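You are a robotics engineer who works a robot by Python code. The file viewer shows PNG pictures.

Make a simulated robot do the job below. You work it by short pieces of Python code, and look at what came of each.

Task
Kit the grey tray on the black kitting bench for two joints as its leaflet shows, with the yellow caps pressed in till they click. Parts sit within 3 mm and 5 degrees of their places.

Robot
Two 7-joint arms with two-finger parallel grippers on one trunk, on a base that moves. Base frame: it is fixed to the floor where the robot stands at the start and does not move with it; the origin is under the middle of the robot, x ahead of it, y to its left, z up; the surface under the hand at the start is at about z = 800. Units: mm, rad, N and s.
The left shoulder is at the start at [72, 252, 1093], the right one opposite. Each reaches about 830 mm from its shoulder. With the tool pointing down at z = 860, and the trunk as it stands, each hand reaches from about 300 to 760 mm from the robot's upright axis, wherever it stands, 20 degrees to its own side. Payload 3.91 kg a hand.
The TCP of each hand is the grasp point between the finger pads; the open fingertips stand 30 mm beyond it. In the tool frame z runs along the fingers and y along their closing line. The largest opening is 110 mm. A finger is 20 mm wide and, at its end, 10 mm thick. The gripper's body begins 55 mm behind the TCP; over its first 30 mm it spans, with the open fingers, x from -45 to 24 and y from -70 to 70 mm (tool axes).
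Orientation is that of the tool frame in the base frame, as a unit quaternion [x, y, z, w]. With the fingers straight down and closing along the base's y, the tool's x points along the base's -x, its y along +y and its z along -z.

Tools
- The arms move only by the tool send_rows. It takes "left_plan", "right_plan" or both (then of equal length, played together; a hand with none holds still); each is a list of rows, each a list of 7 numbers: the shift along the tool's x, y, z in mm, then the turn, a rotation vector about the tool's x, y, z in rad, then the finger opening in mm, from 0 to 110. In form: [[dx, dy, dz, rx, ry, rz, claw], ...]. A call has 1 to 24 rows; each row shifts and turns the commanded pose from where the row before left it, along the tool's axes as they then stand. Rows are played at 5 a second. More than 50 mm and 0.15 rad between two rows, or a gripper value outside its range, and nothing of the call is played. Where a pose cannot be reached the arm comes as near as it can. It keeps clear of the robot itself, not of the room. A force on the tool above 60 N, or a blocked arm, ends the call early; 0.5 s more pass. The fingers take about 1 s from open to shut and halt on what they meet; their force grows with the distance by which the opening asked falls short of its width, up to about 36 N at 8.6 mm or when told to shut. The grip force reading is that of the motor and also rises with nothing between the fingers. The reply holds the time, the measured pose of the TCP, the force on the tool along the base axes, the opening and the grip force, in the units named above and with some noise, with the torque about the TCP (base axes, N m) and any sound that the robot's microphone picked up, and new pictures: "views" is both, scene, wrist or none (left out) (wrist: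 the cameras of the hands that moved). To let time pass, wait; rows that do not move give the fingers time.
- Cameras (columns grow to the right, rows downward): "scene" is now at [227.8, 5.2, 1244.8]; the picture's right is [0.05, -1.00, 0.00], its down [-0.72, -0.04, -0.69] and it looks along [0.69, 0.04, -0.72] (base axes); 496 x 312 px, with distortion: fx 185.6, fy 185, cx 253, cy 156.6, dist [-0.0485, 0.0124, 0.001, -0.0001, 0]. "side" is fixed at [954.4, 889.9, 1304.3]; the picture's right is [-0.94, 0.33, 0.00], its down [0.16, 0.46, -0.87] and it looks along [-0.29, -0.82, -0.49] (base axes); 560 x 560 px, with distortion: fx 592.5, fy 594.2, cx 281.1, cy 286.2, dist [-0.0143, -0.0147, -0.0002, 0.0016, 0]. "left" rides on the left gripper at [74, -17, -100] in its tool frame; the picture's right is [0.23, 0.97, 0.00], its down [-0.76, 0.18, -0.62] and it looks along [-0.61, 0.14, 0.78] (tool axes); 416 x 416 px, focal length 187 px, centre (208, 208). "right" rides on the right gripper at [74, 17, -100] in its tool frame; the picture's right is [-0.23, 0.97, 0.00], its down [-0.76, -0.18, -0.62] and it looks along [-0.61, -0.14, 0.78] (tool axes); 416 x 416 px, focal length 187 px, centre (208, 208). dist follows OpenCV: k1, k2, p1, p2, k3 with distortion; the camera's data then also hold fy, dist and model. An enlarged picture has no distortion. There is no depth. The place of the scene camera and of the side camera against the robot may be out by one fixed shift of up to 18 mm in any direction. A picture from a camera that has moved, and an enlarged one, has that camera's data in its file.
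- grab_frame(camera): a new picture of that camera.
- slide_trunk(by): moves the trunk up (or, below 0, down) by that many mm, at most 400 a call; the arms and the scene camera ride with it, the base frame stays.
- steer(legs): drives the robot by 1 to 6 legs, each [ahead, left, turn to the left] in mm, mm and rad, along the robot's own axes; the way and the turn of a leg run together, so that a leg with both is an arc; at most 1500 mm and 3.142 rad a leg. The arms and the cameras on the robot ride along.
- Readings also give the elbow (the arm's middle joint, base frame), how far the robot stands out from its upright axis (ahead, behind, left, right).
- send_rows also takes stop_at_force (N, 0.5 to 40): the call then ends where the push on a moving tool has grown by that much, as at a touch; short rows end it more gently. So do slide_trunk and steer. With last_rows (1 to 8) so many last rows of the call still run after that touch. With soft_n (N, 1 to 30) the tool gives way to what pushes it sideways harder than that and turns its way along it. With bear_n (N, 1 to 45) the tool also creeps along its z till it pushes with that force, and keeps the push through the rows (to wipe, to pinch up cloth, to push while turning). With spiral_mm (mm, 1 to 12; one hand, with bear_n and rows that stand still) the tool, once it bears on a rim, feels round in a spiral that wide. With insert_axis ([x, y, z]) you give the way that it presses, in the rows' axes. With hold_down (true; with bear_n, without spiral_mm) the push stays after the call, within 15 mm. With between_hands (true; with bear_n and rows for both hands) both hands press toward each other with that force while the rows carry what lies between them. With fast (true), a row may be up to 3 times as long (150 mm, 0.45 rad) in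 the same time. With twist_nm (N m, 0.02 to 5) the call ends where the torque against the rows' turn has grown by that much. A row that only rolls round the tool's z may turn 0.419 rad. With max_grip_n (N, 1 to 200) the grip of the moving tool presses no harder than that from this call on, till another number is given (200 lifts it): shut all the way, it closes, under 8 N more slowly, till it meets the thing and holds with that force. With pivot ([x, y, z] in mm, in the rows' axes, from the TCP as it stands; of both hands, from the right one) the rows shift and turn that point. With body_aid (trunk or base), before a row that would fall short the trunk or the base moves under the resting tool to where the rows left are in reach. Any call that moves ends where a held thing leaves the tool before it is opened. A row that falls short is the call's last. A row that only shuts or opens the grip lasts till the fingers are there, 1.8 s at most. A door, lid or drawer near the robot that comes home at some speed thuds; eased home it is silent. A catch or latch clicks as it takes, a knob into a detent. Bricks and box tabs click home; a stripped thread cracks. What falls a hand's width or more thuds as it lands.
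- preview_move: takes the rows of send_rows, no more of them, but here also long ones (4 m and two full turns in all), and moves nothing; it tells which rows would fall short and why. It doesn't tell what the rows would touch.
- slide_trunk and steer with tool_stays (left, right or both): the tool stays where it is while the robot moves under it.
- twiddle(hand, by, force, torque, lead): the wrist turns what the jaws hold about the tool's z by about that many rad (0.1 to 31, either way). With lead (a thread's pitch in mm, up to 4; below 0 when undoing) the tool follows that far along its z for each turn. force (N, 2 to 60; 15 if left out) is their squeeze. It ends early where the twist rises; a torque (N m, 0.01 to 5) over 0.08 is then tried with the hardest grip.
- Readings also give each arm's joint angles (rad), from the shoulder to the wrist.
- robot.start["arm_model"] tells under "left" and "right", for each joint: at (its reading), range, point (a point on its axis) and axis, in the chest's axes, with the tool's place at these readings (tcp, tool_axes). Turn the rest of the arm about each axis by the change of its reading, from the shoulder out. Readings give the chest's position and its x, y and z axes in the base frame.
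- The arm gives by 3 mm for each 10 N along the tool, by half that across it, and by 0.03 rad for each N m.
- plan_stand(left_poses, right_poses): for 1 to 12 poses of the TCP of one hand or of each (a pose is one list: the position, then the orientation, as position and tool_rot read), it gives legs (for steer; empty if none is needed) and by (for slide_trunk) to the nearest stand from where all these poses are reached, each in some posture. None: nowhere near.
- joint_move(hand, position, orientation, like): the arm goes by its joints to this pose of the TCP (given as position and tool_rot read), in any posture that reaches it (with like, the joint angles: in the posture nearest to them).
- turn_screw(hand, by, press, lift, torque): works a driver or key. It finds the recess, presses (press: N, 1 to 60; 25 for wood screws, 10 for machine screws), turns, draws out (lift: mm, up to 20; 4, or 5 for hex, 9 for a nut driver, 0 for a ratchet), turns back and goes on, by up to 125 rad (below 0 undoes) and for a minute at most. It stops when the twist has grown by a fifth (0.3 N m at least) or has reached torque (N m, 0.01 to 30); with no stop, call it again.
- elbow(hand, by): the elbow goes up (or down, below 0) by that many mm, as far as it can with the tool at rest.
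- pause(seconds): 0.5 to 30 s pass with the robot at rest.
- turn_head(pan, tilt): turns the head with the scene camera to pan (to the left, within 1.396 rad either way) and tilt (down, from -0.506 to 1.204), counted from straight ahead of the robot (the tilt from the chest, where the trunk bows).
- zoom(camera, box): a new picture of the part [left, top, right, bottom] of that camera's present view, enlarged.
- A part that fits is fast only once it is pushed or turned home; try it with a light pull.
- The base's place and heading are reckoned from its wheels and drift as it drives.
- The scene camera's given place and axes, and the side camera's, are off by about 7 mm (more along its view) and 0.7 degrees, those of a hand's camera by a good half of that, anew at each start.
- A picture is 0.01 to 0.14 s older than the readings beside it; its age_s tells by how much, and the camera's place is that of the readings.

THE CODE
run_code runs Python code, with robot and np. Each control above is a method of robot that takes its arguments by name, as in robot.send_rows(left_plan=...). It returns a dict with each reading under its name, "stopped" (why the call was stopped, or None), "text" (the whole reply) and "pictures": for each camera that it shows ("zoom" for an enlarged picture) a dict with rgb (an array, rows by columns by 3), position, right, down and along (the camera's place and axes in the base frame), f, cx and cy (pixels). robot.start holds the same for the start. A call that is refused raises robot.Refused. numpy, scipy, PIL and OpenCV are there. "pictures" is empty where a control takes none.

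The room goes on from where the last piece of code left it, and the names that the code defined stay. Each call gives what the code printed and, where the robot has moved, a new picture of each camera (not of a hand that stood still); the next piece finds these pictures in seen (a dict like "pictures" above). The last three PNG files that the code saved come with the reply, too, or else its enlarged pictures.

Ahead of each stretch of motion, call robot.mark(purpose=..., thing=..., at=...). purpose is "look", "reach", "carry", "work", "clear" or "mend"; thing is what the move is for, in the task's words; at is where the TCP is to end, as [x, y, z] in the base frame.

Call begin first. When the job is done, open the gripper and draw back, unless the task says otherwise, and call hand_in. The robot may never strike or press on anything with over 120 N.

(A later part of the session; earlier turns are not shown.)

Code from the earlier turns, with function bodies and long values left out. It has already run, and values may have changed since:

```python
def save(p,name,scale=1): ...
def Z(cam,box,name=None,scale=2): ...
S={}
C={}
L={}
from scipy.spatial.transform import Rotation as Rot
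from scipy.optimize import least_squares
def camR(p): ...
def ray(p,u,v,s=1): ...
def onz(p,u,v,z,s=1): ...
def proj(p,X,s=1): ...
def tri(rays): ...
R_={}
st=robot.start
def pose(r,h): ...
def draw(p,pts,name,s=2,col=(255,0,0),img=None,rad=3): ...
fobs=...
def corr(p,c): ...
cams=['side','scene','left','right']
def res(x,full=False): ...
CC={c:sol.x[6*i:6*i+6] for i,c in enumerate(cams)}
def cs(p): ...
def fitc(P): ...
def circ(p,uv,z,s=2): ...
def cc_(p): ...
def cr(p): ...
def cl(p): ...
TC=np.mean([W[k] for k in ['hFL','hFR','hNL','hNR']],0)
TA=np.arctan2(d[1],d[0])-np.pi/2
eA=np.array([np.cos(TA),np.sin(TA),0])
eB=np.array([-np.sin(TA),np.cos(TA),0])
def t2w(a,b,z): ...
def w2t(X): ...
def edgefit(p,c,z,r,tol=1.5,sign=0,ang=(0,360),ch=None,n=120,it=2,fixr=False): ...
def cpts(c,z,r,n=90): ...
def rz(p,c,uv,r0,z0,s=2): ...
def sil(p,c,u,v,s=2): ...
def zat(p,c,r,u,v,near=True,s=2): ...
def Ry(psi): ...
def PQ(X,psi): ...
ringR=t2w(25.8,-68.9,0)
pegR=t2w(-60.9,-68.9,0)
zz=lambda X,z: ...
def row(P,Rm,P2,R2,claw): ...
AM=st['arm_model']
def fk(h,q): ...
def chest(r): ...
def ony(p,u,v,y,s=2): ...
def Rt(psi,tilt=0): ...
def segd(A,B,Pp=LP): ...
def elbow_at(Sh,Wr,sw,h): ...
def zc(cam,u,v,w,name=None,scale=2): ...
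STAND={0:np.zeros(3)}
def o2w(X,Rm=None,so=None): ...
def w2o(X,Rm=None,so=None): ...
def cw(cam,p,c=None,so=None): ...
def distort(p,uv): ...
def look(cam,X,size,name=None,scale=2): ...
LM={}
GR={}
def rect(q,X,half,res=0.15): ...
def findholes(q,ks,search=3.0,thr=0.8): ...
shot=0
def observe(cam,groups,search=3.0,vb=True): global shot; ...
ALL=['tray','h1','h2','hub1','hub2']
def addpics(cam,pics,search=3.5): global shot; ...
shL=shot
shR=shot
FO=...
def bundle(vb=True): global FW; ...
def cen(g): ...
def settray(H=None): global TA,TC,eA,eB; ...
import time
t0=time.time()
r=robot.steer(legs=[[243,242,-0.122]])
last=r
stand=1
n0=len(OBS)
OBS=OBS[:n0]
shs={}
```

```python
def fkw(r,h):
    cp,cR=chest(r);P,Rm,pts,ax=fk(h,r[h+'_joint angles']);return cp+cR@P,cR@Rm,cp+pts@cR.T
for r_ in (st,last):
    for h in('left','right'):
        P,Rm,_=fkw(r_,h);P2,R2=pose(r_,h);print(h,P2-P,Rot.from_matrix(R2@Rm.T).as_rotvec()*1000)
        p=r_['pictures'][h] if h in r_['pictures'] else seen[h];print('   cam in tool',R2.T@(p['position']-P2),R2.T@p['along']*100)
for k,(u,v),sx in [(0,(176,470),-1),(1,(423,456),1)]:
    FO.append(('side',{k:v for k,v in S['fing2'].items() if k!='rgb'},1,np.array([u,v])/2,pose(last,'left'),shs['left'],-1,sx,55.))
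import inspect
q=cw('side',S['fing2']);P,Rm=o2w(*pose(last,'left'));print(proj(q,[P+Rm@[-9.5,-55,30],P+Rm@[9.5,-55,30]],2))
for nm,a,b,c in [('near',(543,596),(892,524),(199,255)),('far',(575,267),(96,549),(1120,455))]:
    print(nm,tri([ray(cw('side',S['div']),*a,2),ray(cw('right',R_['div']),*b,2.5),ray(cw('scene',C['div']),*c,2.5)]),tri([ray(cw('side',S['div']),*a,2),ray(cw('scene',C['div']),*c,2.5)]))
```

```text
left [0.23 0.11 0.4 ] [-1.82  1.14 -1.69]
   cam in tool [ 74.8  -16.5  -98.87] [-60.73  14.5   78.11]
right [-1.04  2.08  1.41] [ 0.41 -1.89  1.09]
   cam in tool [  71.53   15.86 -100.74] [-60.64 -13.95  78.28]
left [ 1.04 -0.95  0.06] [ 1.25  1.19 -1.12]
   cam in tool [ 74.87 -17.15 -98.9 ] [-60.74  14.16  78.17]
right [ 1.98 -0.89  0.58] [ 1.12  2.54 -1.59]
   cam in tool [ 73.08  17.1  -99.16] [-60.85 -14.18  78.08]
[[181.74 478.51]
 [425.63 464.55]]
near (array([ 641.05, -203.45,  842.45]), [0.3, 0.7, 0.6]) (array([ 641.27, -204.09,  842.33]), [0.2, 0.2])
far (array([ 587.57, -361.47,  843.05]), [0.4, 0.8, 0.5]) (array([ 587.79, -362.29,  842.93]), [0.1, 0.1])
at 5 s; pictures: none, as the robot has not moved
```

```python
for c in cams: CC[c]=np.r_[CC[c][:6],0]
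def corr(p,c):
    Rm=camR(p);q=dict(p)
    q['position']=np.array(p['position'])+Rm@c[:3]
    q['right'],q['down'],q['along']=(Rm@Rot.from_rotvec(c[3:6]).as_matrix()).T
    if len(c)>6:
        q['f']=p['f']*(1+c[6])
        if 'fy' in p:q['fy']=p['fy']*(1+c[6])
    return q
def bundle(vb=True,sf=0.01,spn=0.8):
    global FW,NZ
    ks=list(LM);grs=sorted({GR[k][0] for k in ks});sts=sorted(s for s in STAND if s>0);shots=sorted({(o[3],o[0]) for o in OBS if o[0]!='side'}|{(f[5],'x') for f in FO if f[5] not in {o[3] for o in OBS}})
    sideo={o[4]:o for o in OBS if o[0]=='side'};ks=[k for k in ks if k in sideo];ki={k:i for i,k in enumerate(ks)}
    sp=sideo[ks[0]][1];dn=np.array([[(sideo[k][5][0]-sideo[k][1]['cx'])/sideo[k][1]['f'],(sideo[k][5][1]-sideo[k][1]['cy'])/sideo[k][1]['f'],1] for k in ks]);gi=np.array([grs.index(GR[k][0]) for k in ks])
    G={}
    for o in OBS:
        if o[0]!='side' and o[4] in ki:G.setdefault(o[3],[]).append(o)
    GG=[(os_[0][0],os_[0][1],os_[0][2],sh,np.array([ki[o[4]] for o in os_]),np.array([(o[5]-[o[1]['cx'],o[1]['cy']])/o[1]['f'] for o in os_]),np.array([1 if GR[o[4]][0]=='tray' else 0.5 for o in os_])) for sh,os_ in G.items()]
    si={s:i for i,(s,_) in enumerate(shots)};n1=28;n2=n1+len(grs);n3=n2+3*len(sts);n4=n3+6*len(shots)
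    def lm(x):
        q=corr(sp,x[:6]);D=(dn*[1,1,1+x[6]])@camR(q).T;return q['position']+D*((x[n1:n2][gi]-q['position'][2])/D[:,2])[:,None]
    def f(x,full=False):
        cc={c:x[7*i:7*i+7] for i,c in enumerate(cams)};so={0:np.zeros(3),**{s:x[n2+3*i:n2+3*i+3] for i,s in enumerate(sts)}};nz=x[n3:n4].reshape(-1,6);X=lm(x);out=[]
        for cam,p,s,sh,idx,uv,w in GG:
            q=cw(cam,p,cc[cam],so[s]);e=nz[si[sh]];dR=Rot.from_rotvec(e[3:]).as_matrix();piv=q['position']+(125*q['along'] if cam!='scene' else 0)
            Y=(X[idx]-(piv+dR@(q['position']-piv)+e[:3]))@(dR@camR(q));r_=(Y[:,:2]/Y[:,2:]*(1+cc[cam][6])-uv)/0.0005*w[:,None];out.append(r_.ravel())
            if full:print(cam,sh,len(idx),np.sqrt((r_**2).mean()).round(2),e[:3],e[3:]*1000)
        for cam,p,s,uv,(P,Rm),sh,sy,sx,ho in FO:
            e=nz[si[sh]] if cam in('side','scene') else np.zeros(6);Pw,Rw=o2w(P,Rm,so[s]);T=Pw+e[:3]+Rot.from_rotvec(e[3:]).as_matrix()@Rw@np.array([sx*x[n4],sy*ho,x[n4+1]])
            q=cw(cam,p,cc[cam],so[s]);dep=(T-q['position'])@q['along'];r_=(proj(q,T)-uv)/p['f']*dep/(0.2 if cam in('left','right') else 0.5 if cam=='side' else 0.8);out.append(r_)
        for c in cams:
            s_,sr=(15,0.012) if c in('side','scene') else (4,0.007);out+=[cc[c][:3]/s_,cc[c][3:6]/sr,cc[c][6:]/sf]
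        for (sh,c),e in zip(shots,nz):out+=[e[:3]/spn,e[3:]/(0.001 if c=='scene' else 0.002)]
        z=dict(zip(grs,x[n1:n2]))
        out.append([(x[n4]-9.5)/.5,(x[n4+1]-30)/.3,(z['h1']-z['h2'])/.1,(z['hub1']-z['hub2'])/.1]);return np.concatenate(out)
    x0=np.concatenate([CC[c] for c in cams]+[[np.mean([LM[k][2] for k in ks if GR[k][0]==g]) for g in grs]]+[STAND[s] for s in sts]+[np.zeros(6*len(shots)),[9.5,30]])
    so=least_squares(f,x0,loss='soft_l1',f_scale=2,x_scale='jac',max_nfev=25);x=so.x;print('cost',so.cost)
    if vb:f(x,True)
    for i,c in enumerate(cams):CC[c]=x[7*i:7*i+7].copy();print(c,CC[c][:3],np.degrees(CC[c][3:6]),round(CC[c][6]*100,2))
    for i,s in enumerate(sts):STAND[s]=x[n2+3*i:n2+3*i+3].copy();print('stand',s,STAND[s][:2],np.degrees(STAND[s][2]))
    for k,X in zip(ks,lm(x)):LM[k]=X
    FW=x[n4];print('finger',x[n4:]);NZ={s:x[n3:n4].reshape(-1,6)[i] for s,i in si.items()}
    for g in grs:print(g,cen(g))
    settray()
# nominal camera mounts; tool pose as implied by a hand picture's own pose
MT={}
for h,sg in(('left',-1),('right',1)):
    al=np.array([-0.6075,-sg*0.1415,0.7816]);al/=np.linalg.norm(al);rt=np.cross(al,[0,0,1.]);rt/=np.linalg.norm(rt);MT[h]=(np.array([74,17.2*sg,-100.]),np.array([rt,np.cross(al,rt),al]).T);print(MT[h][1].T)
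def toolfrom(h,p):
    Rm=camR(p)@MT[h][1].T;return p['position']-Rm@MT[h][0],Rm
shp={o[3]:(o[0],o[1]) for o in OBS}
FO=[(c,p,s,uv,toolfrom(*shp[sh]),sh,sy,sx,ho) for c,p,s,uv,_,sh,sy,sx,ho in FO]
bundle(False,1e-5);bundle()
```

```text
[[ 0.23  0.97 -0.  ]
 [-0.76  0.18 -0.62]
 [-0.61  0.14  0.78]]
[[-0.23  0.97  0.  ]
 [-0.76 -0.18 -0.62]
 [-0.61 -0.14  0.78]]
cost 34.01546484901712
side [5.87 7.6  3.84] [-0.12 -0.08 -0.05] -0.0
scene [-2.72 12.02  8.18] [-0.74  0.12 -0.34] -0.0
left [ 0.23  1.63 -2.69] [-0.05 -0.02 -0.16] 0.0
right [-2.52 -1.41 -6.2 ] [ 0.64 -0.48 -0.26] -0.0
stand 1 [-0.78 -3.16] -0.05941253247389688
finger [ 9.44 30.03]
h1 [821.87 202.94 833.3 ]
h2 [837.99 -87.61 833.32]
hub1 [843.67 418.54 829.31]
hub2 [735.    48.62 829.33]
tray [598.7  280.81 858.27]
tray [598.7  280.81   0.  ] -17.297942592368322
cost 32.896455911247806
scene 2 60 0.09 [-0.48 -0.19  0.45] [-0.08 -0.47 -0.03]
right 4 38 0.08 [ 0.34  0.5  -0.91] [-1.57  1.8  -0.22]
left 5 28 0.14 [-0.49 -0.04 -1.63] [0.98 2.92 0.68]
scene 6 50 0.22 [ 0.22  0.16 -0.02] [-0.12  0.63 -0.15]
left 7 5 0.44 [ 0.49 -1.58  0.8 ] [-0.98 -0.87 -0.48]
right 8 2 0.08 [-0.53  0.14 -1.17] [0.68 0.09 0.57]
scene 12 60 0.13 [-0.26 -0.54 -0.36] [ 0.09 -0.03 -0.12]
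right 13 55 0.11 [-0.32  0.84  2.62] [ 0.56 -1.05  0.36]
left 14 27 0.09 [ 0.61 -0.24  1.03] [-0.43 -1.62  0.83]
side [6.02 7.91 4.34] [-0.11 -0.09 -0.04] -0.11
scene [-2.89 11.91  8.72] [-0.76  0.15 -0.34] -0.23
left [ 0.36  1.7  -2.81] [-0.04 -0.05 -0.16] -0.01
right [-2.4  -1.36 -5.97] [ 0.65 -0.53 -0.27] -0.2
stand 1 [-0.55 -3.12] -0.04318798776611666
finger [ 9.44 30.03]
h1 [821.94 202.83 833.11]
h2 [838.12 -88.18 833.13]
hub1 [843.72 418.6  829.14]
hub2 [735.02  48.32 829.15]
tray [598.65 280.8  858.1 ]
tray [598.65 280.8    0.  ] -17.31107762861912
at 5 s; pictures: none, as the robot has not moved
```

```python
from scipy.spatial.transform import Slerp
def meas(h,r=None):
    r=last if r is None else r
    P,Rm,_=fkw(r,h);P2,R2=pose(r,h);return (P+P2)/2,Rot.from_matrix([Rm,R2]).mean().as_matrix()
def yaw(Rm): return np.degrees(np.arctan2(-Rm[0,1],Rm[1,1]))
CMD={h:[meas(h)[0],Ry(-7.0),110.] for h in('left','right')}
def plan(h,wps,v=45.,w=0.135,blend=45.,nmin=2,ramp=2.0):
    # wps: (position, rotation or None, opening or None) in the robot's frame; a rounded path with eased ends
    Ps=[np.array(CMD[h][0],float)];Rs=[CMD[h][1]];Gs=[CMD[h][2]]
    for X,Rm,g in wps:Ps.append(np.array(X,float));Rs.append(Rs[-1] if Rm is None else Rm);Gs.append(Gs[-1] if g is None else g)
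    T=[0.]
    for i in range(1,len(Ps)):T.append(T[-1]+max(np.linalg.norm(Ps[i]-Ps[i-1])/v,Rot.from_matrix(Rs[i-1].T@Rs[i]).magnitude()/w,1e-3))
    T=np.array(T);Ps=np.array(Ps);sl=Slerp(T,Rot.from_matrix(Rs));n=max(nmin,int(np.ceil(T[-1]+min(ramp,T[-1]))));k=np.arange(n)+.5
    sp=np.minimum(1,np.minimum(k,n-k)/ramp) if ramp>0 else np.ones(n)
    while (sp/sp.sum()*T[-1]).max()>1.04:
        n+=1;k=np.arange(n)+.5;sp=np.minimum(1,np.minimum(k,n-k)/ramp) if ramp>0 else np.ones(n)
    ts=np.minimum(np.cumsum(sp)/sp.sum()*T[-1],T[-1]);ts[-1]=T[-1];rows=[];P,Rm=Ps[0],Rs[0];tr=[]
    for t in ts:
        b=min(blend/v,t,T[-1]-t);tt=np.clip(t+np.linspace(-b,b,9),0,T[-1]);P2=np.array([np.interp(tt,T,Ps[:,j]).mean() for j in range(3)]);R2=sl(tt).mean().as_matrix()
        rows.append(row(P,Rm,P2,R2,np.interp(t,T,Gs)));P,Rm=P2,R2;tr.append((P,Rm,rows[-1][6]))
    return rows,tr
def rep(h):
    P,Rm=meas(h);pts=fkw(last,h)[2]
    print(h,'t',last['t'],'P',P,'d',P-CMD[h][0],'rot err',Rot.from_matrix(Rm@CMD[h][1].T).as_rotvec()*1000,'yaw',round(yaw(Rm),1),'F',last[h+'_contact_force'],'T',last[h+'_wrist_torque'],'w',last[h+'_grip_width'],'gf',last[h+'_grasp_force'])
    print('   q',last[h+'_joint angles'],'elbow',last[h+'_elbow'],'leaflet',int(min(segd(pts[1],pts[3]),segd(pts[3],pts[5]),segd(pts[5]+(pts[4]-pts[5])*1.45,pts[5]))),'chest',last['chest position'],'stop',last['stopped'])
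    ex=[l for l in last['text'].split('\n') if not any(l.startswith(s) for s in('t:','left_','right_','trunk','robot x','stands','chest','head'))]
    if ex:print('   ',ex)
def send(h,rows,**kw):
    global last
    last=robot.send_rows(**{h+'_plan':rows},**kw);return last
def go(h,wps,check=True,pk={},**kw):
    rows,tr=plan(h,wps,**pk)
    if check and len(rows)<=24:
        t=robot.preview_move(**{h+'_plan':rows})['text']
        if 'every row is in reach' not in t:print('NOT MOVED',t);return False
    for i in range(0,len(rows),24):
        send(h,rows[i:i+24],**kw)
        if last['stopped']:
            CMD[h]=[meas(h)[0],tr[-1][1] if Rot.from_matrix(tr[-1][1].T@CMD[h][1]).magnitude()<0.01 else meas(h)[1],tr[-1][2]];rep(h);return False
    CMD[h]=list(tr[-1]);rep(h);return True
def grip(h,g,n=1,**kw):
    send(h,[[0,0,0,0,0,0,g]]*n,**kw);CMD[h][2]=g;rep(h)
def mark(p,t,X): robot.mark(purpose=p,thing=t,at=[round(float(v),1) for v in X])
D0=w2o([615.5,-282,852])
mark('reach','blue divider',D0)
go('right',[((625,-230,1070),Ry(-90),45),(zz(D0,960),Ry(-108.5),30)])
```

```text
right t 8.5 P [ 615.97 -278.58  959.  ] d [-0.44  0.28 -1.  ] rot err [ 1.92  1.51 -1.1 ] yaw -108.6 F [0.4, -0.4, 0.1] T [-0.03, -0.01, 0.02] w 31.2 gf 0.2
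   q [1.944, 1.382, -1.761, 1.847, -1.606, 1.417, -0.902] elbow [323.9, -353.3, 1196.3] leaflet 104 chest [280.3, 229.1, 1206.1] stop None
    ["right joints allow a turn about the tool's z of: [3.84, -2.094]"]
at 8 s; pictures: scene, right, side
```

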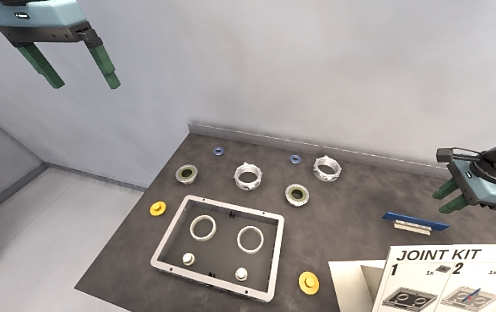

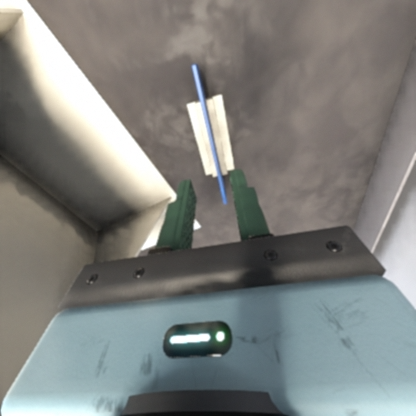

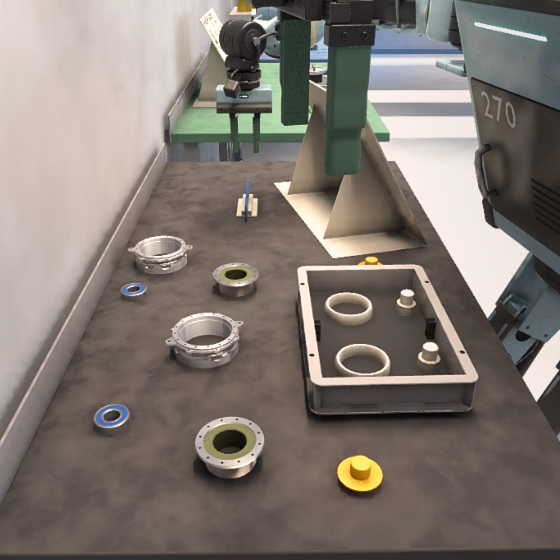

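```python
mark('reach','blue divider',D0)
last=robot.elbow(hand='right',by=160);rep('right')
R_['div2']=zc('right',210,137,160,'a.png',2.5)
S['div2']=zc('side',247,165,130,'b.png',2)
S['arm']=zc('side',270,75,150,'c.png',2)
```

```text
right t 10.2 P [ 615.9  -279.74  958.85] d [-0.51 -0.87 -1.15] rot err [ 2.81  2.3  -0.8 ] yaw -108.5 F [-0.4, 0.9, -0.2] T [-0.01, 0.01, 0.0] w 31.2 gf 0.1
   q [2.522, 1.293, -2.47, 1.841, -1.489, 1.241, -0.909] elbow [332.1, -348.6, 1245.5] leaflet 123 chest [279.7, 227.8, 1208.4] stop None
    ['right hand out of reach, approached as far as the arm can: row 1']
at 10 s; pictures: scene, side, a.png, b.png, c.png
```

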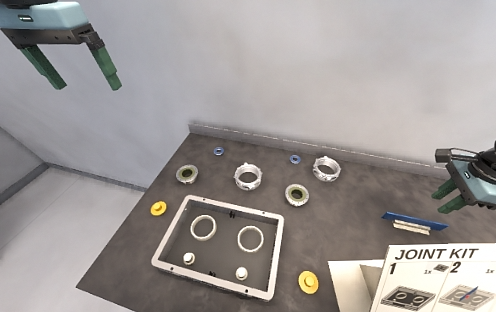

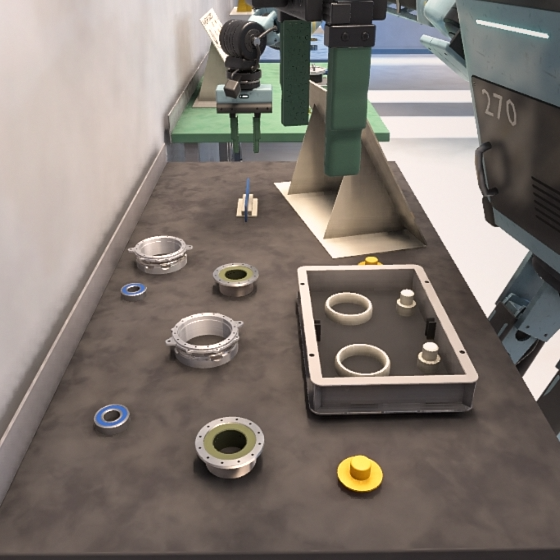

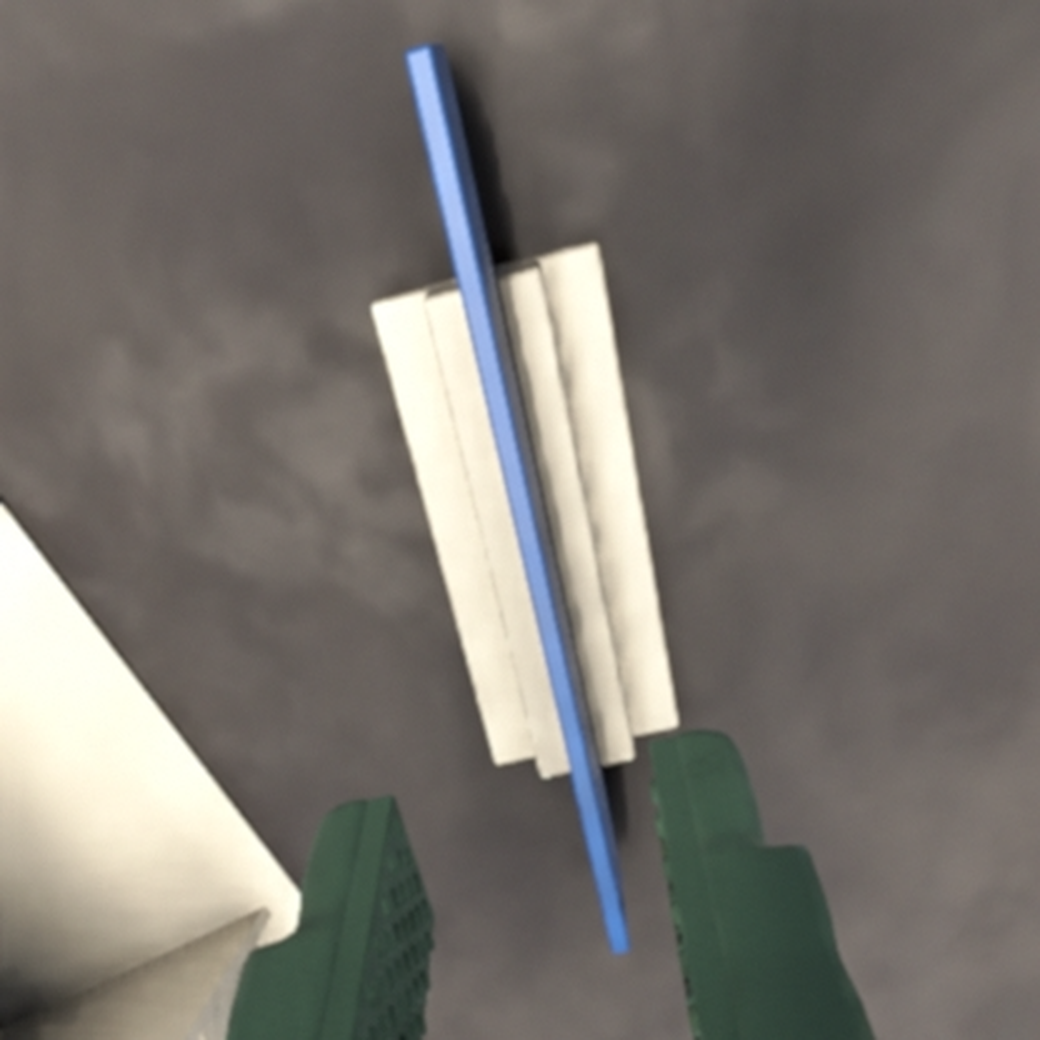

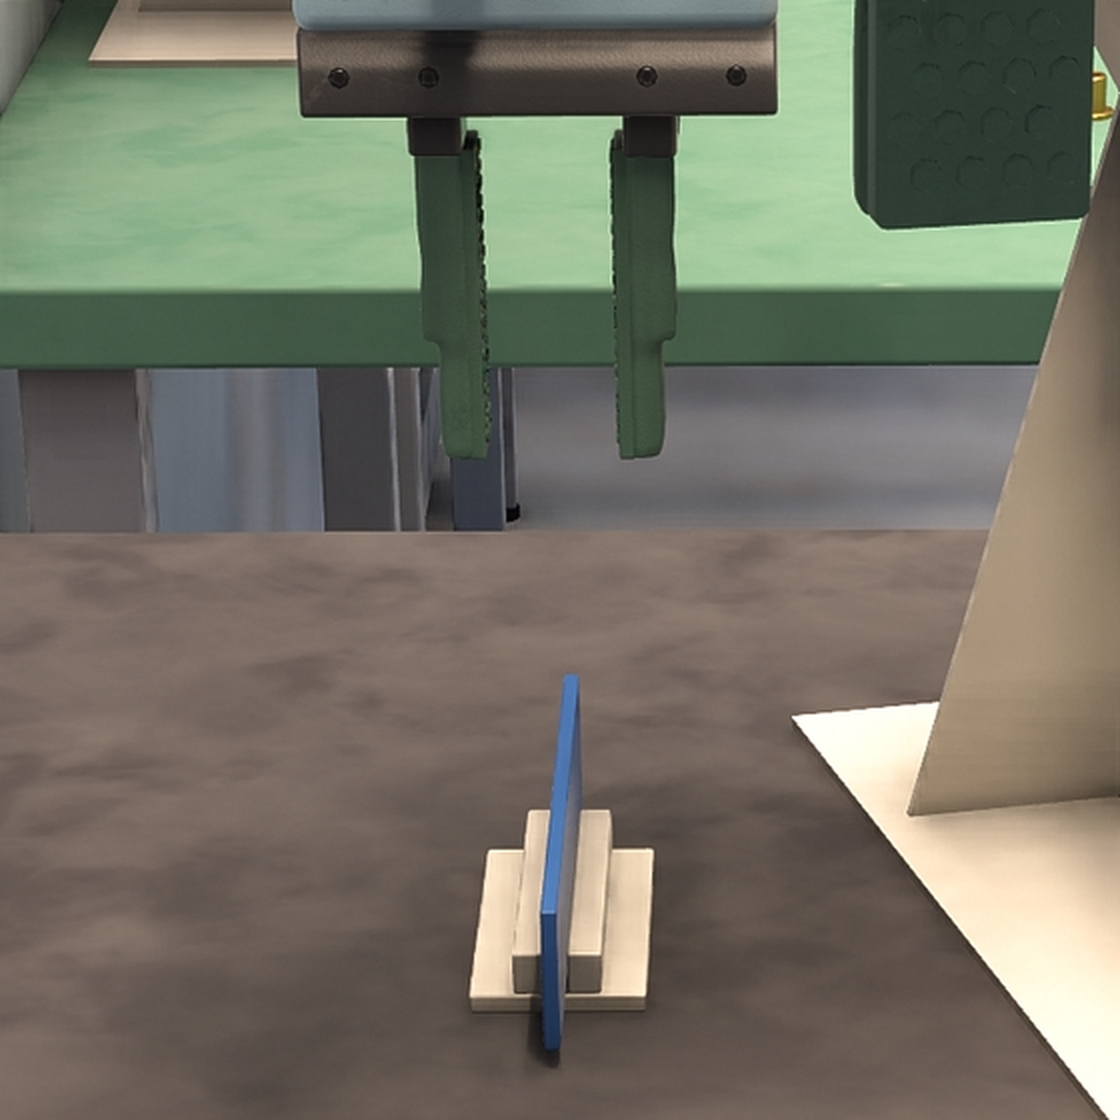

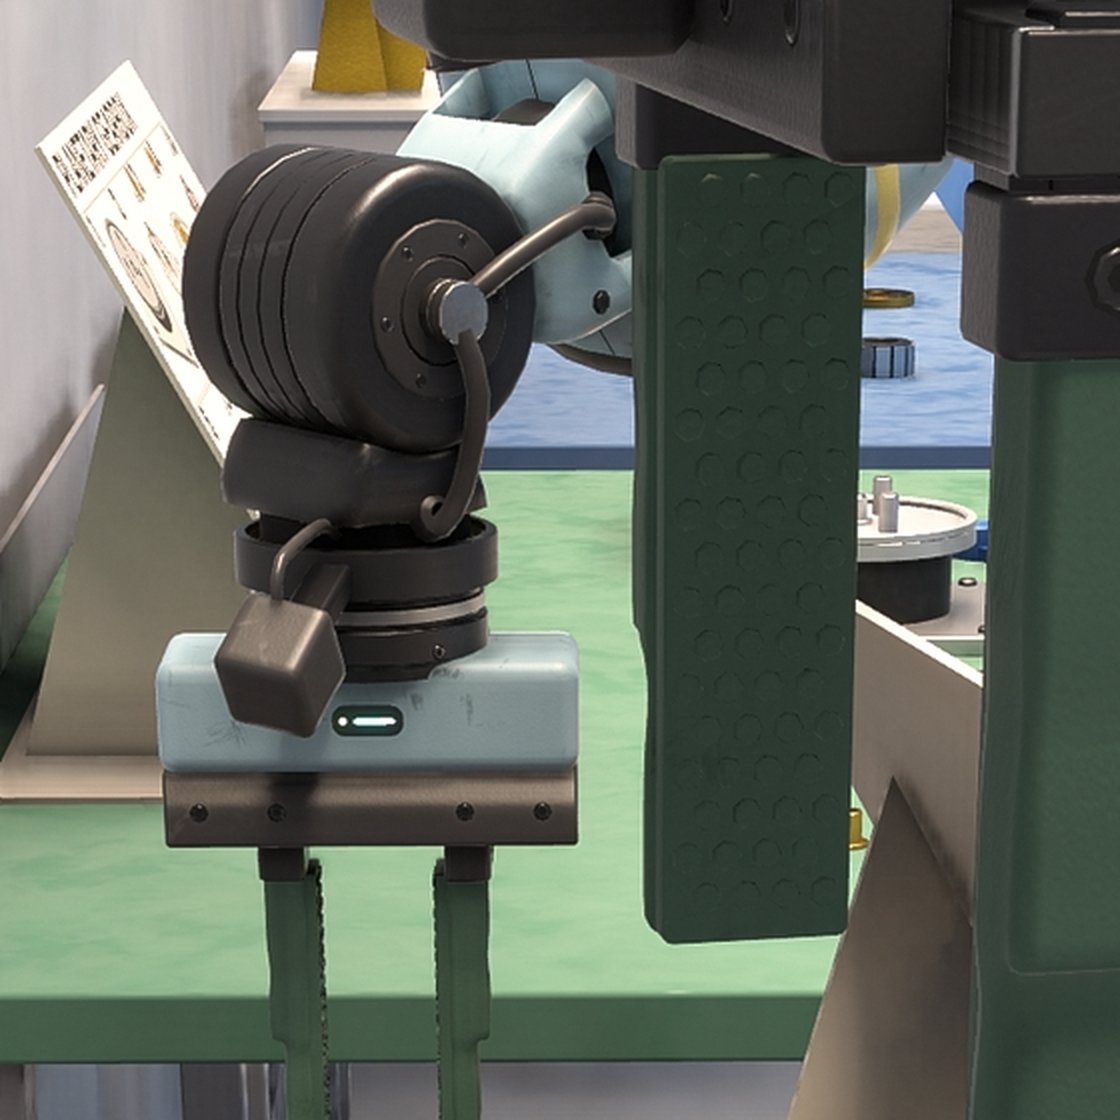

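```python
def ik(h,X,Rm,sw,q0):
    cp,cR=chest(last);Sh=cp+cR@np.array(AM[h]['point'][1]);E,D=elbow_at(Sh,np.array(X,float)-190*Rm[:,2],sw,h)
    def f(q):
        P,R2,pts,_=fk(h,q);return np.r_[cp+cR@P-X,200*Rot.from_matrix((cR@R2).T@Rm).as_rotvec(),0.3*(cp+cR@pts[3]-E),0.01*(q-q0)]
    s=least_squares(f,np.array(q0,float));q=(s.x+np.pi)%(2*np.pi)-np.pi;return q,s.cost
def wrap(q):return (np.array(q)+np.pi)%(2*np.pi)-np.pi
def branches(q):
    o=[]
    for a in(0,1):
        for b in(0,1):
            z=np.array(q)
            if a:z[:3]=[q[0]+np.pi,np.pi-q[1],q[2]+np.pi]
            if b:z[4:]=[q[4]+np.pi,-q[5],q[6]+np.pi]
            o.append(wrap(z))
    return o
def marg(h,q):r=np.array(AM[h]['range']);return min((q-r[:,0]).min(),(r[:,1]-q).min())
def clr(h,q):
    cp,cR=chest(last);pts=cp+fk(h,q)[2]@cR.T;return int(min(segd(pts[1],pts[3]),segd(pts[3],pts[5]),segd(pts[5]+(pts[4]-pts[5])*1.3,pts[5]),segd(pts[1],pts[1]+(pts[2]-pts[1])*2.8))),pts[3]
qn=np.array(last['right_joint angles'])
for z in branches(qn):print(z,fk('right',z)[0])
for nm,X,Rm in [('now',zz(D0,960),Ry(-108.5)),('div',zz(D0,855),Ry(-108.5)),('divpl',zz(TC,868),Ry(-17.5)),('h2',(837,-85,845),Ry(-34)),('ringR',zz(ringR,865),Ry(-128)),('b2',(899,16,833),Rt(-10,15)),('pegR',zz(pegR,868),Rt(-17.5,15))]:
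    q=qn
    for sw in(0,15,30,45,60):
        q,c=ik('right',np.array(X,float),Rm,sw,q);B=[b for b in branches(q) if b[5]>0];B.sort(key=lambda b:b[1]);print(nm,sw,round(c),*clr('right',q),*[f'{b} m{marg("right",b):.2f}' for b in B])
```

```text
[ 2.52  1.29 -2.47  1.84 -1.49  1.24 -0.91] [ 455.62 -463.49 -106.23]
[ 2.52  1.29 -2.47  1.84  1.65 -1.24  2.23] [ 455.54 -463.57 -106.25]
[-0.62  1.85  0.67  1.84 -1.49  1.24 -0.91] [ 455.55 -463.55 -106.24]
[-0.62  1.85  0.67  1.84  1.65 -1.24  2.23] [ 455.47 -463.63 -106.27]
now 0 0 94 [ 317.9  -353.76 1173.66] [ 1.51  1.37 -1.27  1.85 -1.67  1.5  -0.91] m0.50 [-1.63  1.77  1.87  1.85 -1.67  1.5  -0.91] m-0.48
now 15 0 120 [ 328.53 -351.55 1234.41] [ 2.42  1.32 -2.33  1.85 -1.52  1.29 -0.9 ] m0.24 [-0.72  1.82  0.81  1.85 -1.52  1.29 -0.9 ] m0.43
now 30 0 140 [ 347.93 -336.48 1291.01] [ 2.75  1.15 -2.81  1.85 -1.36  1.07 -0.93] m-0.25 [-0.39  1.99  0.33  1.85 -1.36  1.07 -0.93] m0.57
now 45 0 153 [ 374.77 -309.56 1339.63] [ 2.83  0.95 -3.05  1.85 -1.17  0.87 -1.01] m-0.49 [-0.31  2.19  0.09  1.85 -1.17  0.87 -1.01] m0.38
now 60 0 160 [ 407.23 -272.64 1376.93] [ 2.83  0.75  3.06  1.85 -0.91  0.68 -1.16] m-0.50 [-0.31  2.39 -0.08  1.85 -0.91  0.68 -1.16] m0.18
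div 0 0 11 [ 323.28 -343.08 1117.32] [ 1.04  1.26 -0.99  1.74 -1.85  1.36 -0.94] m0.65 [-2.1   1.88  2.15  1.74 -1.85  1.36 -0.94] m-0.94
div 15 0 42 [ 343.82 -348.6  1171.95] [ 1.71  1.29 -1.81  1.74 -1.7   1.16 -0.89] m0.75 [-1.43  1.85  1.33  1.74 -1.7   1.16 -0.89] m-0.28
div 30 0 67 [ 371.98 -341.37 1222.87] [ 2.22  1.19 -2.47  1.74 -1.55  0.95 -0.88] m0.09 [-0.92  1.95  0.67  1.74 -1.55  0.95 -0.88] m0.23
div 45 0 88 [ 405.84 -321.89 1266.59] [ 2.42  1.02 -2.83  1.74 -1.37  0.75 -0.91] m-0.26 [-0.72  2.12  0.31  1.74 -1.37  0.75 -0.91] m0.43
div 60 0 105 [ 443.09 -291.48 1300.14] [ 2.48  0.83 -3.06  1.74 -1.12  0.55 -1.02] m-0.49 [-0.66  2.31  0.08  1.74 -1.12  0.55 -1.02] m0.25
divpl 0 0 79 [ 592.76  -20.52 1124.64] [-1.45 -3.1   1.34  1.68 -1.81  1.38 -1.19] m-2.70 [ 1.69 -0.04 -1.81  1.68 -1.81  1.38 -1.19] m0.36
divpl 15 0 119 [ 600.32   -3.47 1178.25] [-1.27 -3.04  1.17  1.68 -1.65  1.18 -1.15] m-2.64 [ 1.87 -0.1  -1.98  1.68 -1.65  1.18 -1.15] m0.30
divpl 30 0 153 [ 597.31   23.31 1228.22] [-1.1  -2.95  1.01  1.68 -1.49  0.98 -1.15] m-2.55 [ 2.04 -0.19 -2.13  1.68 -1.49  0.98 -1.15] m0.21
divpl 45 0 182 [ 583.94   57.99 1271.13] [-0.95 -2.84  0.86  1.68 -1.29  0.78 -1.2 ] m-2.44 [ 2.19 -0.3  -2.28  1.68 -1.29  0.78 -1.2 ] m0.10
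divpl 60 0 206 [ 561.13   98.22 1304.05] [-0.81 -2.71  0.73  1.68 -1.02  0.59 -1.33] m-2.31 [ 2.34 -0.43 -2.41  1.68 -1.02  0.59 -1.33] m-0.03
h2 0 0 66 [ 552.82 -175.41 1114.56] [ 1.62  0.44 -1.58  0.95 -1.71  1.32 -2.14] m0.68 [-1.52  2.7   1.57  0.95 -1.71  1.32 -2.14] m-0.36
h2 15 0 91 [ 561.88 -172.26 1144.35] [ 1.75  0.42 -1.86  0.95 -1.48  1.2  -2.14] m0.70 [-1.39  2.72  1.28  0.95 -1.48  1.2  -2.14] m-0.24
h2 30 0 113 [ 571.18 -161.21 1172.11] [ 1.86  0.38 -2.14  0.95 -1.24  1.08 -2.17] m0.42 [-1.28  2.77  1.    0.95 -1.24  1.08 -2.17] m-0.20
h2 45 0 131 [ 580.09 -143.   1195.96] [ 1.96  0.3  -2.41  0.95 -0.97  0.97 -2.23] m0.16 [-1.18  2.84  0.73  0.95 -0.97  0.97 -2.23] m-0.28
h2 60 0 144 [ 588.01 -118.88 1214.26] [ 2.02  0.21 -2.66  0.95 -0.68  0.87 -2.34] m-0.10 [-1.12  2.94  0.48  0.95 -0.68  0.87 -2.34] m-0.37
ringR 0 0 77 [ 584.75  -93.56 1122.03] [ 1.68  0.18 -1.8   1.85 -1.86  1.38  0.7 ] m0.58 [-1.46  2.96  1.34  1.85 -1.86  1.38  0.7 ] m-0.40
ringR 15 0 120 [ 597.26  -75.07 1179.78] [ 1.88  0.11 -2.    1.85 -1.73  1.17  0.75] m0.51 [-1.26  3.03  1.14  1.85 -1.73  1.17  0.75] m-0.46
ringR 30 0 149 [ 599.71  -44.55 1233.59] [ 2.05  0.01 -2.18  1.85 -1.59  0.95  0.77] m0.39 [-1.09  3.13  0.97  1.85 -1.59  0.95  0.77] m-0.56
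ringR 45 0 171 [ 591.95   -4.08 1279.8 ] [-0.93 -3.03  0.81  1.85 -1.43  0.74  0.75] m-2.62 [ 2.21 -0.12 -2.34  1.85 -1.43  0.74  0.75] m0.23
ringR 60 0 189 [ 574.49   43.59 1315.25] [-0.8  -2.88  0.66  1.85 -1.21  0.53  0.66] m-2.47 [ 2.35 -0.27 -2.48  1.85 -1.21  0.53  0.66] m0.09
b2 0 0 63 [ 579.85  -94.3  1105.14] [ 1.62  0.18 -1.63  0.79 -1.88  1.09 -2.38] m0.58 [-1.52  2.96  1.51  0.79 -1.88  1.09 -2.38] m-0.39
b2 15 0 82 [ 587.03  -90.43 1128.75] [ 1.71  0.16 -1.89  0.79 -1.66  0.99 -2.36] m0.57 [-1.43  2.98  1.25  0.79 -1.66  0.99 -2.36] m-0.41
b2 30 0 99 [ 593.17  -80.33 1150.75] [ 1.8   0.12 -2.15  0.79 -1.41  0.89 -2.36] m0.42 [-1.34  3.02  0.99  0.79 -1.41  0.89 -2.36] m-0.45
b2 45 0 113 [ 597.85  -64.68 1169.64] [ 1.88  0.06 -2.4   0.79 -1.15  0.79 -2.4 ] m0.17 [-1.27  3.08  0.74  0.79 -1.15  0.79 -2.4 ] m-0.52
b2 60 0 123 [ 600.76  -44.55 1184.15] [-1.21 -3.12  0.5   0.79 -0.84  0.7  -2.49] m-2.72 [ 1.93 -0.02 -2.64  0.79 -0.84  0.7  -2.49] m-0.08
pegR 0 0 74 [ 591.07  -29.21 1117.84] [-1.46 -3.12  1.21  2.09 -2.13  1.58 -0.76] m-2.72 [ 1.68 -0.02 -1.93  2.09 -2.13  1.58 -0.76] m0.38
pegR 15 0 119 [ 600.33   -2.13 1179.7 ] [-1.26 -3.03  1.08  2.09 -2.02  1.37 -0.64] m-2.63 [ 1.88 -0.11 -2.06  2.09 -2.02  1.37 -0.64] m0.29
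pegR 30 0 157 [ 594.75   33.82 1237.35] [-1.07 -2.92  0.97  2.09 -1.93  1.16 -0.55] m-2.52 [ 2.07 -0.22 -2.17  2.09 -1.93  1.16 -0.55] m0.18
pegR 45 0 189 [ 574.7    76.18 1286.86] [-0.89 -2.79  0.88  2.09 -1.86  0.94 -0.46] m-2.38 [ 2.25 -0.36 -2.27  2.09 -1.86  0.94 -0.46] m0.05
pegR 60 0 213 [ 541.54  122.06 1324.85] [-0.71 -2.64  0.81  2.09 -1.79  0.71 -0.38] m-2.24 [ 2.43 -0.5  -2.34  2.09 -1.79  0.71 -0.38] m-0.10
at 10 s; pictures: none, as the robot has not moved
```

```python
def simq(h,q,tr,sub=3):
    cp,cR=chest(last);q=np.array(q,float);out=[]
    for X,Rm,_ in tr:
        for i in range(6):
            P,R2,pts,ax=fk(h,q);e=np.r_[cR.T@(X-cp)-P,300*Rot.from_matrix(cR.T@Rm@R2.T).as_rotvec()]
            J=np.vstack([np.cross(ax,P-pts).T,300*ax.T]);q=q+np.linalg.pinv(J)@e*(0.5 if i<3 else 1)
        out.append(q.copy())
    return np.array(out)
sv=CMD['right'];CMD['right']=[np.array([673.3,118.8,1211.7]),Ry(-7),110]
rows,tr=plan('right',[((625,-230,1070),Ry(-90),45),(zz(D0,960),Ry(-108.5),30)]);CMD['right']=sv
print('sim',simq('right',[2.08,0.319,-1.159,1.674,-1.346,2.009,-1.703],tr)[-1],'real [1.944, 1.382, -1.761, 1.847, -1.606, 1.417, -0.902]')
for tl in(0,10,15,20,25,30):
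    Rm=Rt(-108.5,tl);X=zz(D0,825)-30*Rm[:,2];rows,tr=plan('right',[(X,Rm,None)]);Q=simq('right',qn,tr);print(tl,Q[-1],clr('right',Q[-1]),min(marg('right',q) for q in Q).round(2))
    q=qn;o=[]
    for sw in(10,20,30,35,40,45):
        q,_=ik('right',X,Rm,sw,q);o.append((sw,clr('right',q)[0],round(float(marg('right',q)),2)))
    print('    ',o)
pts=o2w(fkw(last,'right')[2]);ax=(pts[4]-pts[5]);ax/=np.linalg.norm(ax);q=cw('side',S['arm']);vw=pts[5]-q['position'];nn=np.cross(ax,vw);nn/=np.linalg.norm(nn);im=None
for r_,col in[(0,(255,0,0)),(40,(0,255,0)),(-40,(0,255,0)),(50,(0,0,255)),(-50,(0,0,255))]:im=draw(q,[pts[5]+ax*t+nn*r_ for t in range(0,300,20)],'a.png',2,col,im)
```

```text
sim [ 1.57  1.37 -1.34  1.85 -1.66  1.49 -0.9 ] real [1.944, 1.382, -1.761, 1.847, -1.606, 1.417, -0.902]
0 [ 2.25  1.17 -2.52  1.74 -1.53  0.93 -0.88] (69, array([ 375.07, -339.99, 1227.45])) 0.05
     [(10, 32, 0.77), (20, 50, 0.49), (30, 67, 0.09), (35, 75, -0.05), (40, 82, -0.16), (45, 88, -0.26)]
10 [ 2.24  1.07 -2.54  1.77 -1.67  1.01 -0.68] (82, array([ 404.13, -327.74, 1235.76])) 0.02
     [(10, 36, 0.66), (20, 56, 0.49), (30, 74, 0.14), (35, 83, 0.01), (40, 90, -0.11), (45, 97, -0.2)]
15 [ 2.23  1.02 -2.55  1.78 -1.72  1.06 -0.59] (87, array([ 420.32, -319.58, 1238.61])) 0.01
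     [(10, 36, 0.59), (20, 57, 0.5), (30, 77, 0.17), (35, 86, 0.04), (40, 93, -0.07), (45, 101, -0.17)]
20 [ 2.21  0.96 -2.56  1.79 -1.76  1.11 -0.52] (93, array([ 437.09, -310.05, 1240.25])) 0.01
     [(10, 36, 0.52), (20, 59, 0.51), (30, 79, 0.2), (35, 88, 0.07), (40, 96, -0.04), (45, 103, -0.14)]
25 [ 2.19  0.9  -2.57  1.78 -1.79  1.17 -0.45] (98, array([ 453.98, -299.31, 1240.37])) -0.0
     [(10, 35, 0.45), (20, 59, 0.51), (30, 80, 0.22), (35, 89, 0.1), (40, 98, -0.01), (45, 106, -0.1)]
30 [ 2.17  0.84 -2.57  1.77 -1.81  1.22 -0.39] (102, array([ 470.73, -287.37, 1239.02])) -0.01
     [(10, 33, 0.38), (20, 58, 0.5), (30, 81, 0.24), (35, 91, 0.13), (40, 99, 0.02), (45, 107, -0.07)]
at 10 s; pictures: a.png
```

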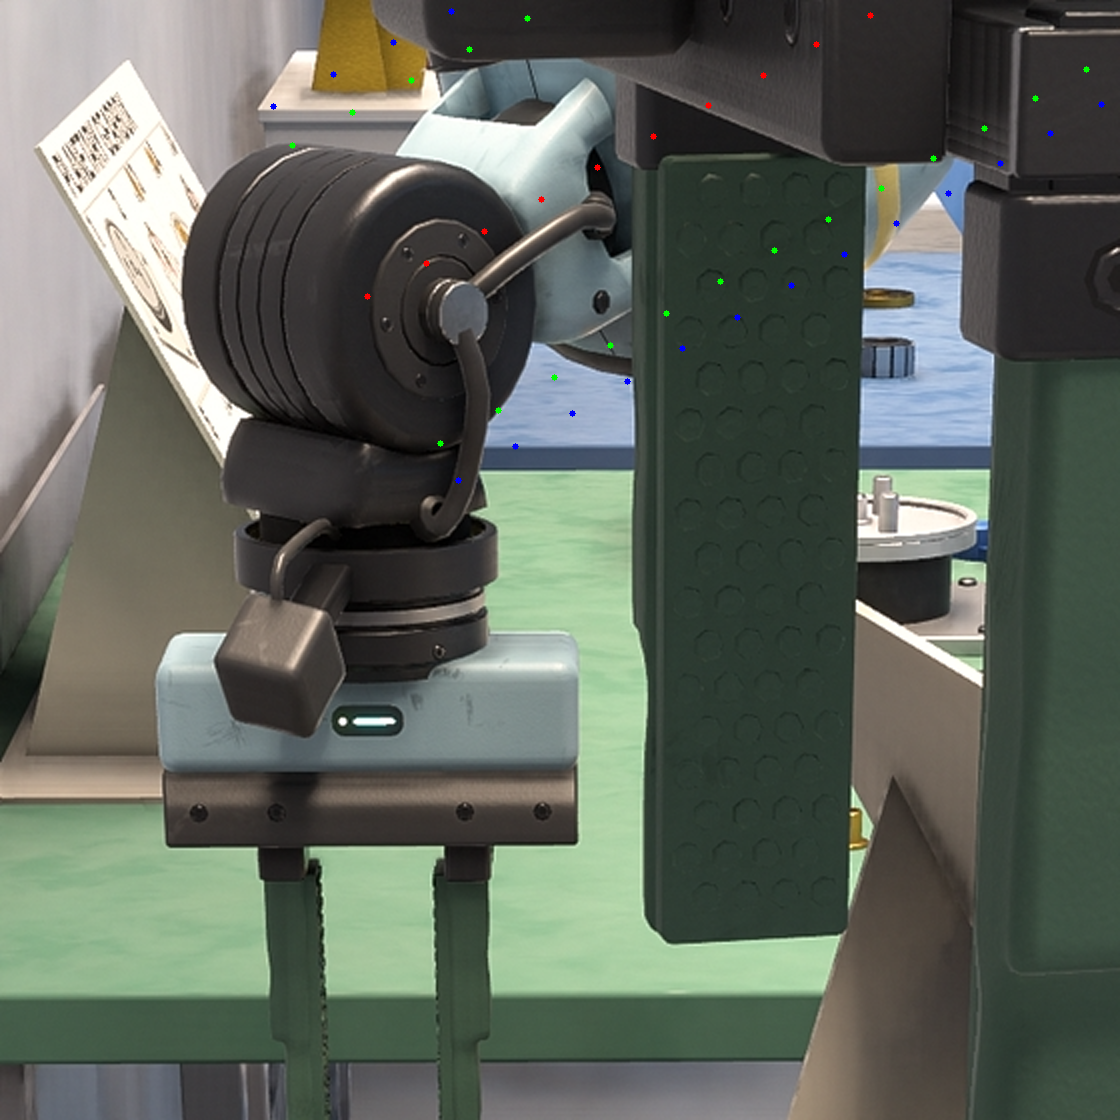

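```python
for nm,a,c in [('near',(543,596),(199,255)),('far',(575,267),(1120,455))]:
    print(nm,tri([ray(cw('side',S['div']),*a,2),ray(cw('scene',C['div']),*c,2.5)]))
def handcam(h,p,P=None,Rm=None):
    # the hand picture placed by the commanded pose (robot frame), for relative measuring
    P=CMD[h][0] if P is None else P;Rm=CMD[h][1] if Rm is None else Rm;q=dict(p);q['position']=P+Rm@MT[h][0];q['right'],q['down'],q['along']=(Rm@MT[h][1]).T;return corr(q,CC[h])
for q in (handcam('right',R_['div2']),corr(R_['div2'],CC['right'])):
    a=onz(q,420,49,842,2.5);b=onz(q,621,952,842,2.5);print(a,b,(a+b)/2,np.linalg.norm(a-b),np.degrees(np.arctan2(*(a-b)[1::-1])))
q=handcam('right',R_['div2']);P,Rm,_=CMD['right'];print(proj(q,[P+Rm@[9.44,-15.6,30],P+Rm@[9.44,15.6,30],P+Rm@[-9.44,-15.6,30]],2.5),'seen (392,796) (650,737) (433,915)')
q=cw('side',S['div2']);Pw,Rw=o2w(P,Rm);print(proj(q,[Pw+Rw@[9.44,15.6,30],Pw+Rw@[9.44,-15.6,30]],2),'seen (487,459) (620,459)', q['f']*2/1280)
```

```text
near (array([ 644.42, -204.04,  841.16]), [0.1, 0.1])
far (array([ 591.72, -363.1 ,  841.77]), [0.0, 0.0])
[ 643.13 -202.45  842.  ] [ 590.37 -360.95  842.  ] [ 616.75 -281.7   842.  ] 167.05196630961282 71.58781603351886
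[ 641.31 -202.18  842.  ] [ 588.48 -360.05  842.  ] [ 614.9  -281.11  842.  ] 166.4736218169574 71.4971615269168
[[399.88 796.54]
 [647.2  745.8 ]
 [439.47 917.49]] seen (392,796) (650,737) (433,915)
[[496.48 454.77]
 [625.34 454.32]] seen (487,459) (620,459) 3.9728267031068456
at 10 s; pictures: none, as the robot has not moved
```

```python
RD=Rt(-108.45,20);tipD=np.array([616.9,-281.3,825.]);XD=tipD-30*RD[:,2]
mark('reach','blue divider',XD)
go('right',[(XD+[0,0,30],RD,24)])
S['arm2']=zc('side',275,140,170,'a.png',2)
```

```text
right t 11.8 P [ 620.22 -271.86  883.7 ] d [ 0.08 -0.3   0.51] rot err [-2.89 -2.92 -2.83] yaw -108.6 F [-0.7, -1.1, -0.5] T [-0.01, 0.05, -0.01] w 25.0 gf 0.1
   q [2.14, 1.107, -2.295, 1.838, -1.834, 1.326, -0.578] elbow [404.3, -334.5, 1218.8] leaflet 86 chest [281.5, 228.1, 1206.4] stop None
    ["right joints allow a turn about the tool's z of: [3.665, -2.443]"]
at 12 s; pictures: scene, right, side, a.png
```

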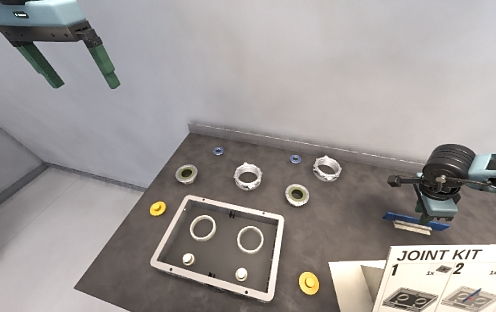

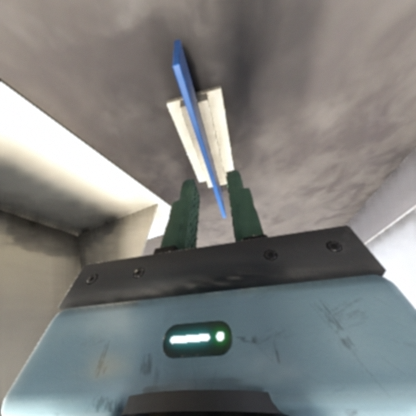

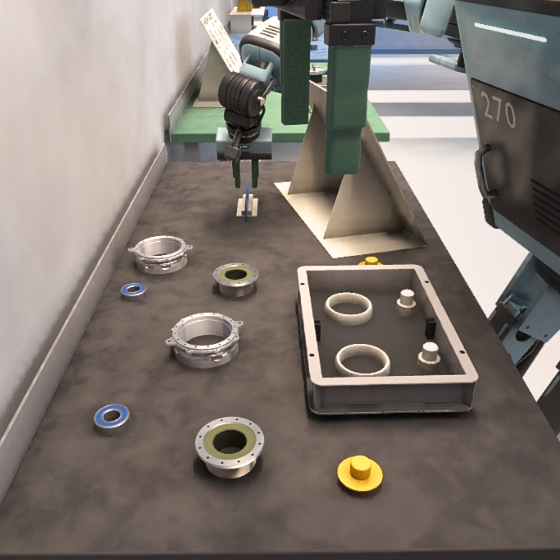

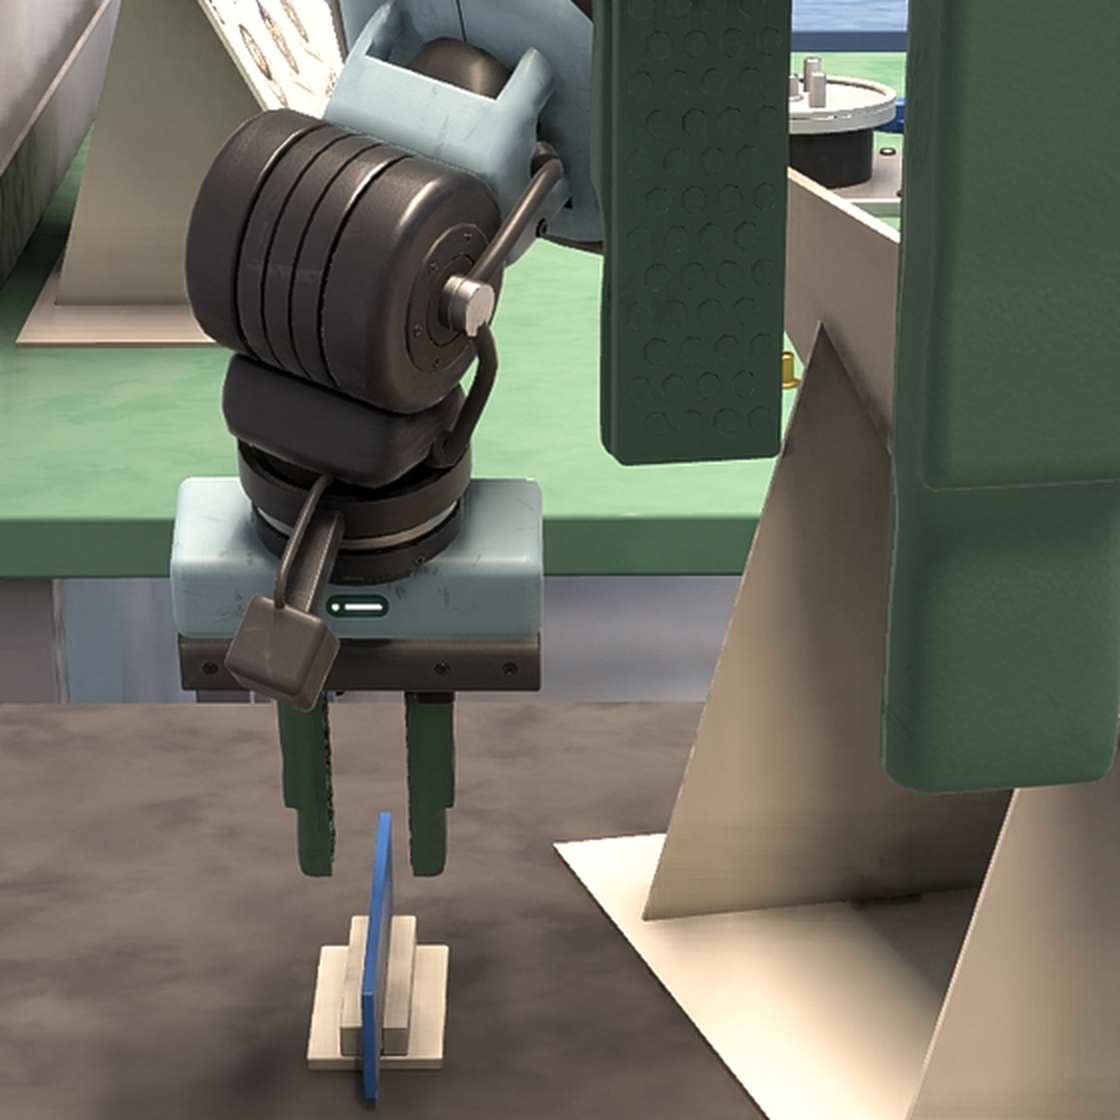

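```python
mark('reach','blue divider',XD)
last=robot.elbow(hand='right',by=25);rep('right')
R_['div3']=zc('right',205,130,200,'a.png',2.5)
S['div3']=zc('side',247,190,94,'b.png',2)
for uv in [(238,733),(1239,728)]:print(onz(cw('scene',C['div']),*uv,1066,2.5))
```

```text
right t 12.6 P [ 620.72 -272.09  883.55] d [ 0.57 -0.52  0.36] rot err [-2.67 -4.82 -1.38] yaw -108.5 F [-0.3, -0.1, -0.2] T [0.0, 0.01, -0.01] w 25.0 gf 0.1
   q [2.26, 1.042, -2.48, 1.836, -1.777, 1.23, -0.555] elbow [413.6, -322.1, 1240.1] leaflet 98 chest [282.2, 227.9, 1207.1] stop None
[ 498.65    8.76 1066.  ]
[ 492.32  -94.77 1066.  ]
at 13 s; pictures: scene, side, a.png, b.png
```

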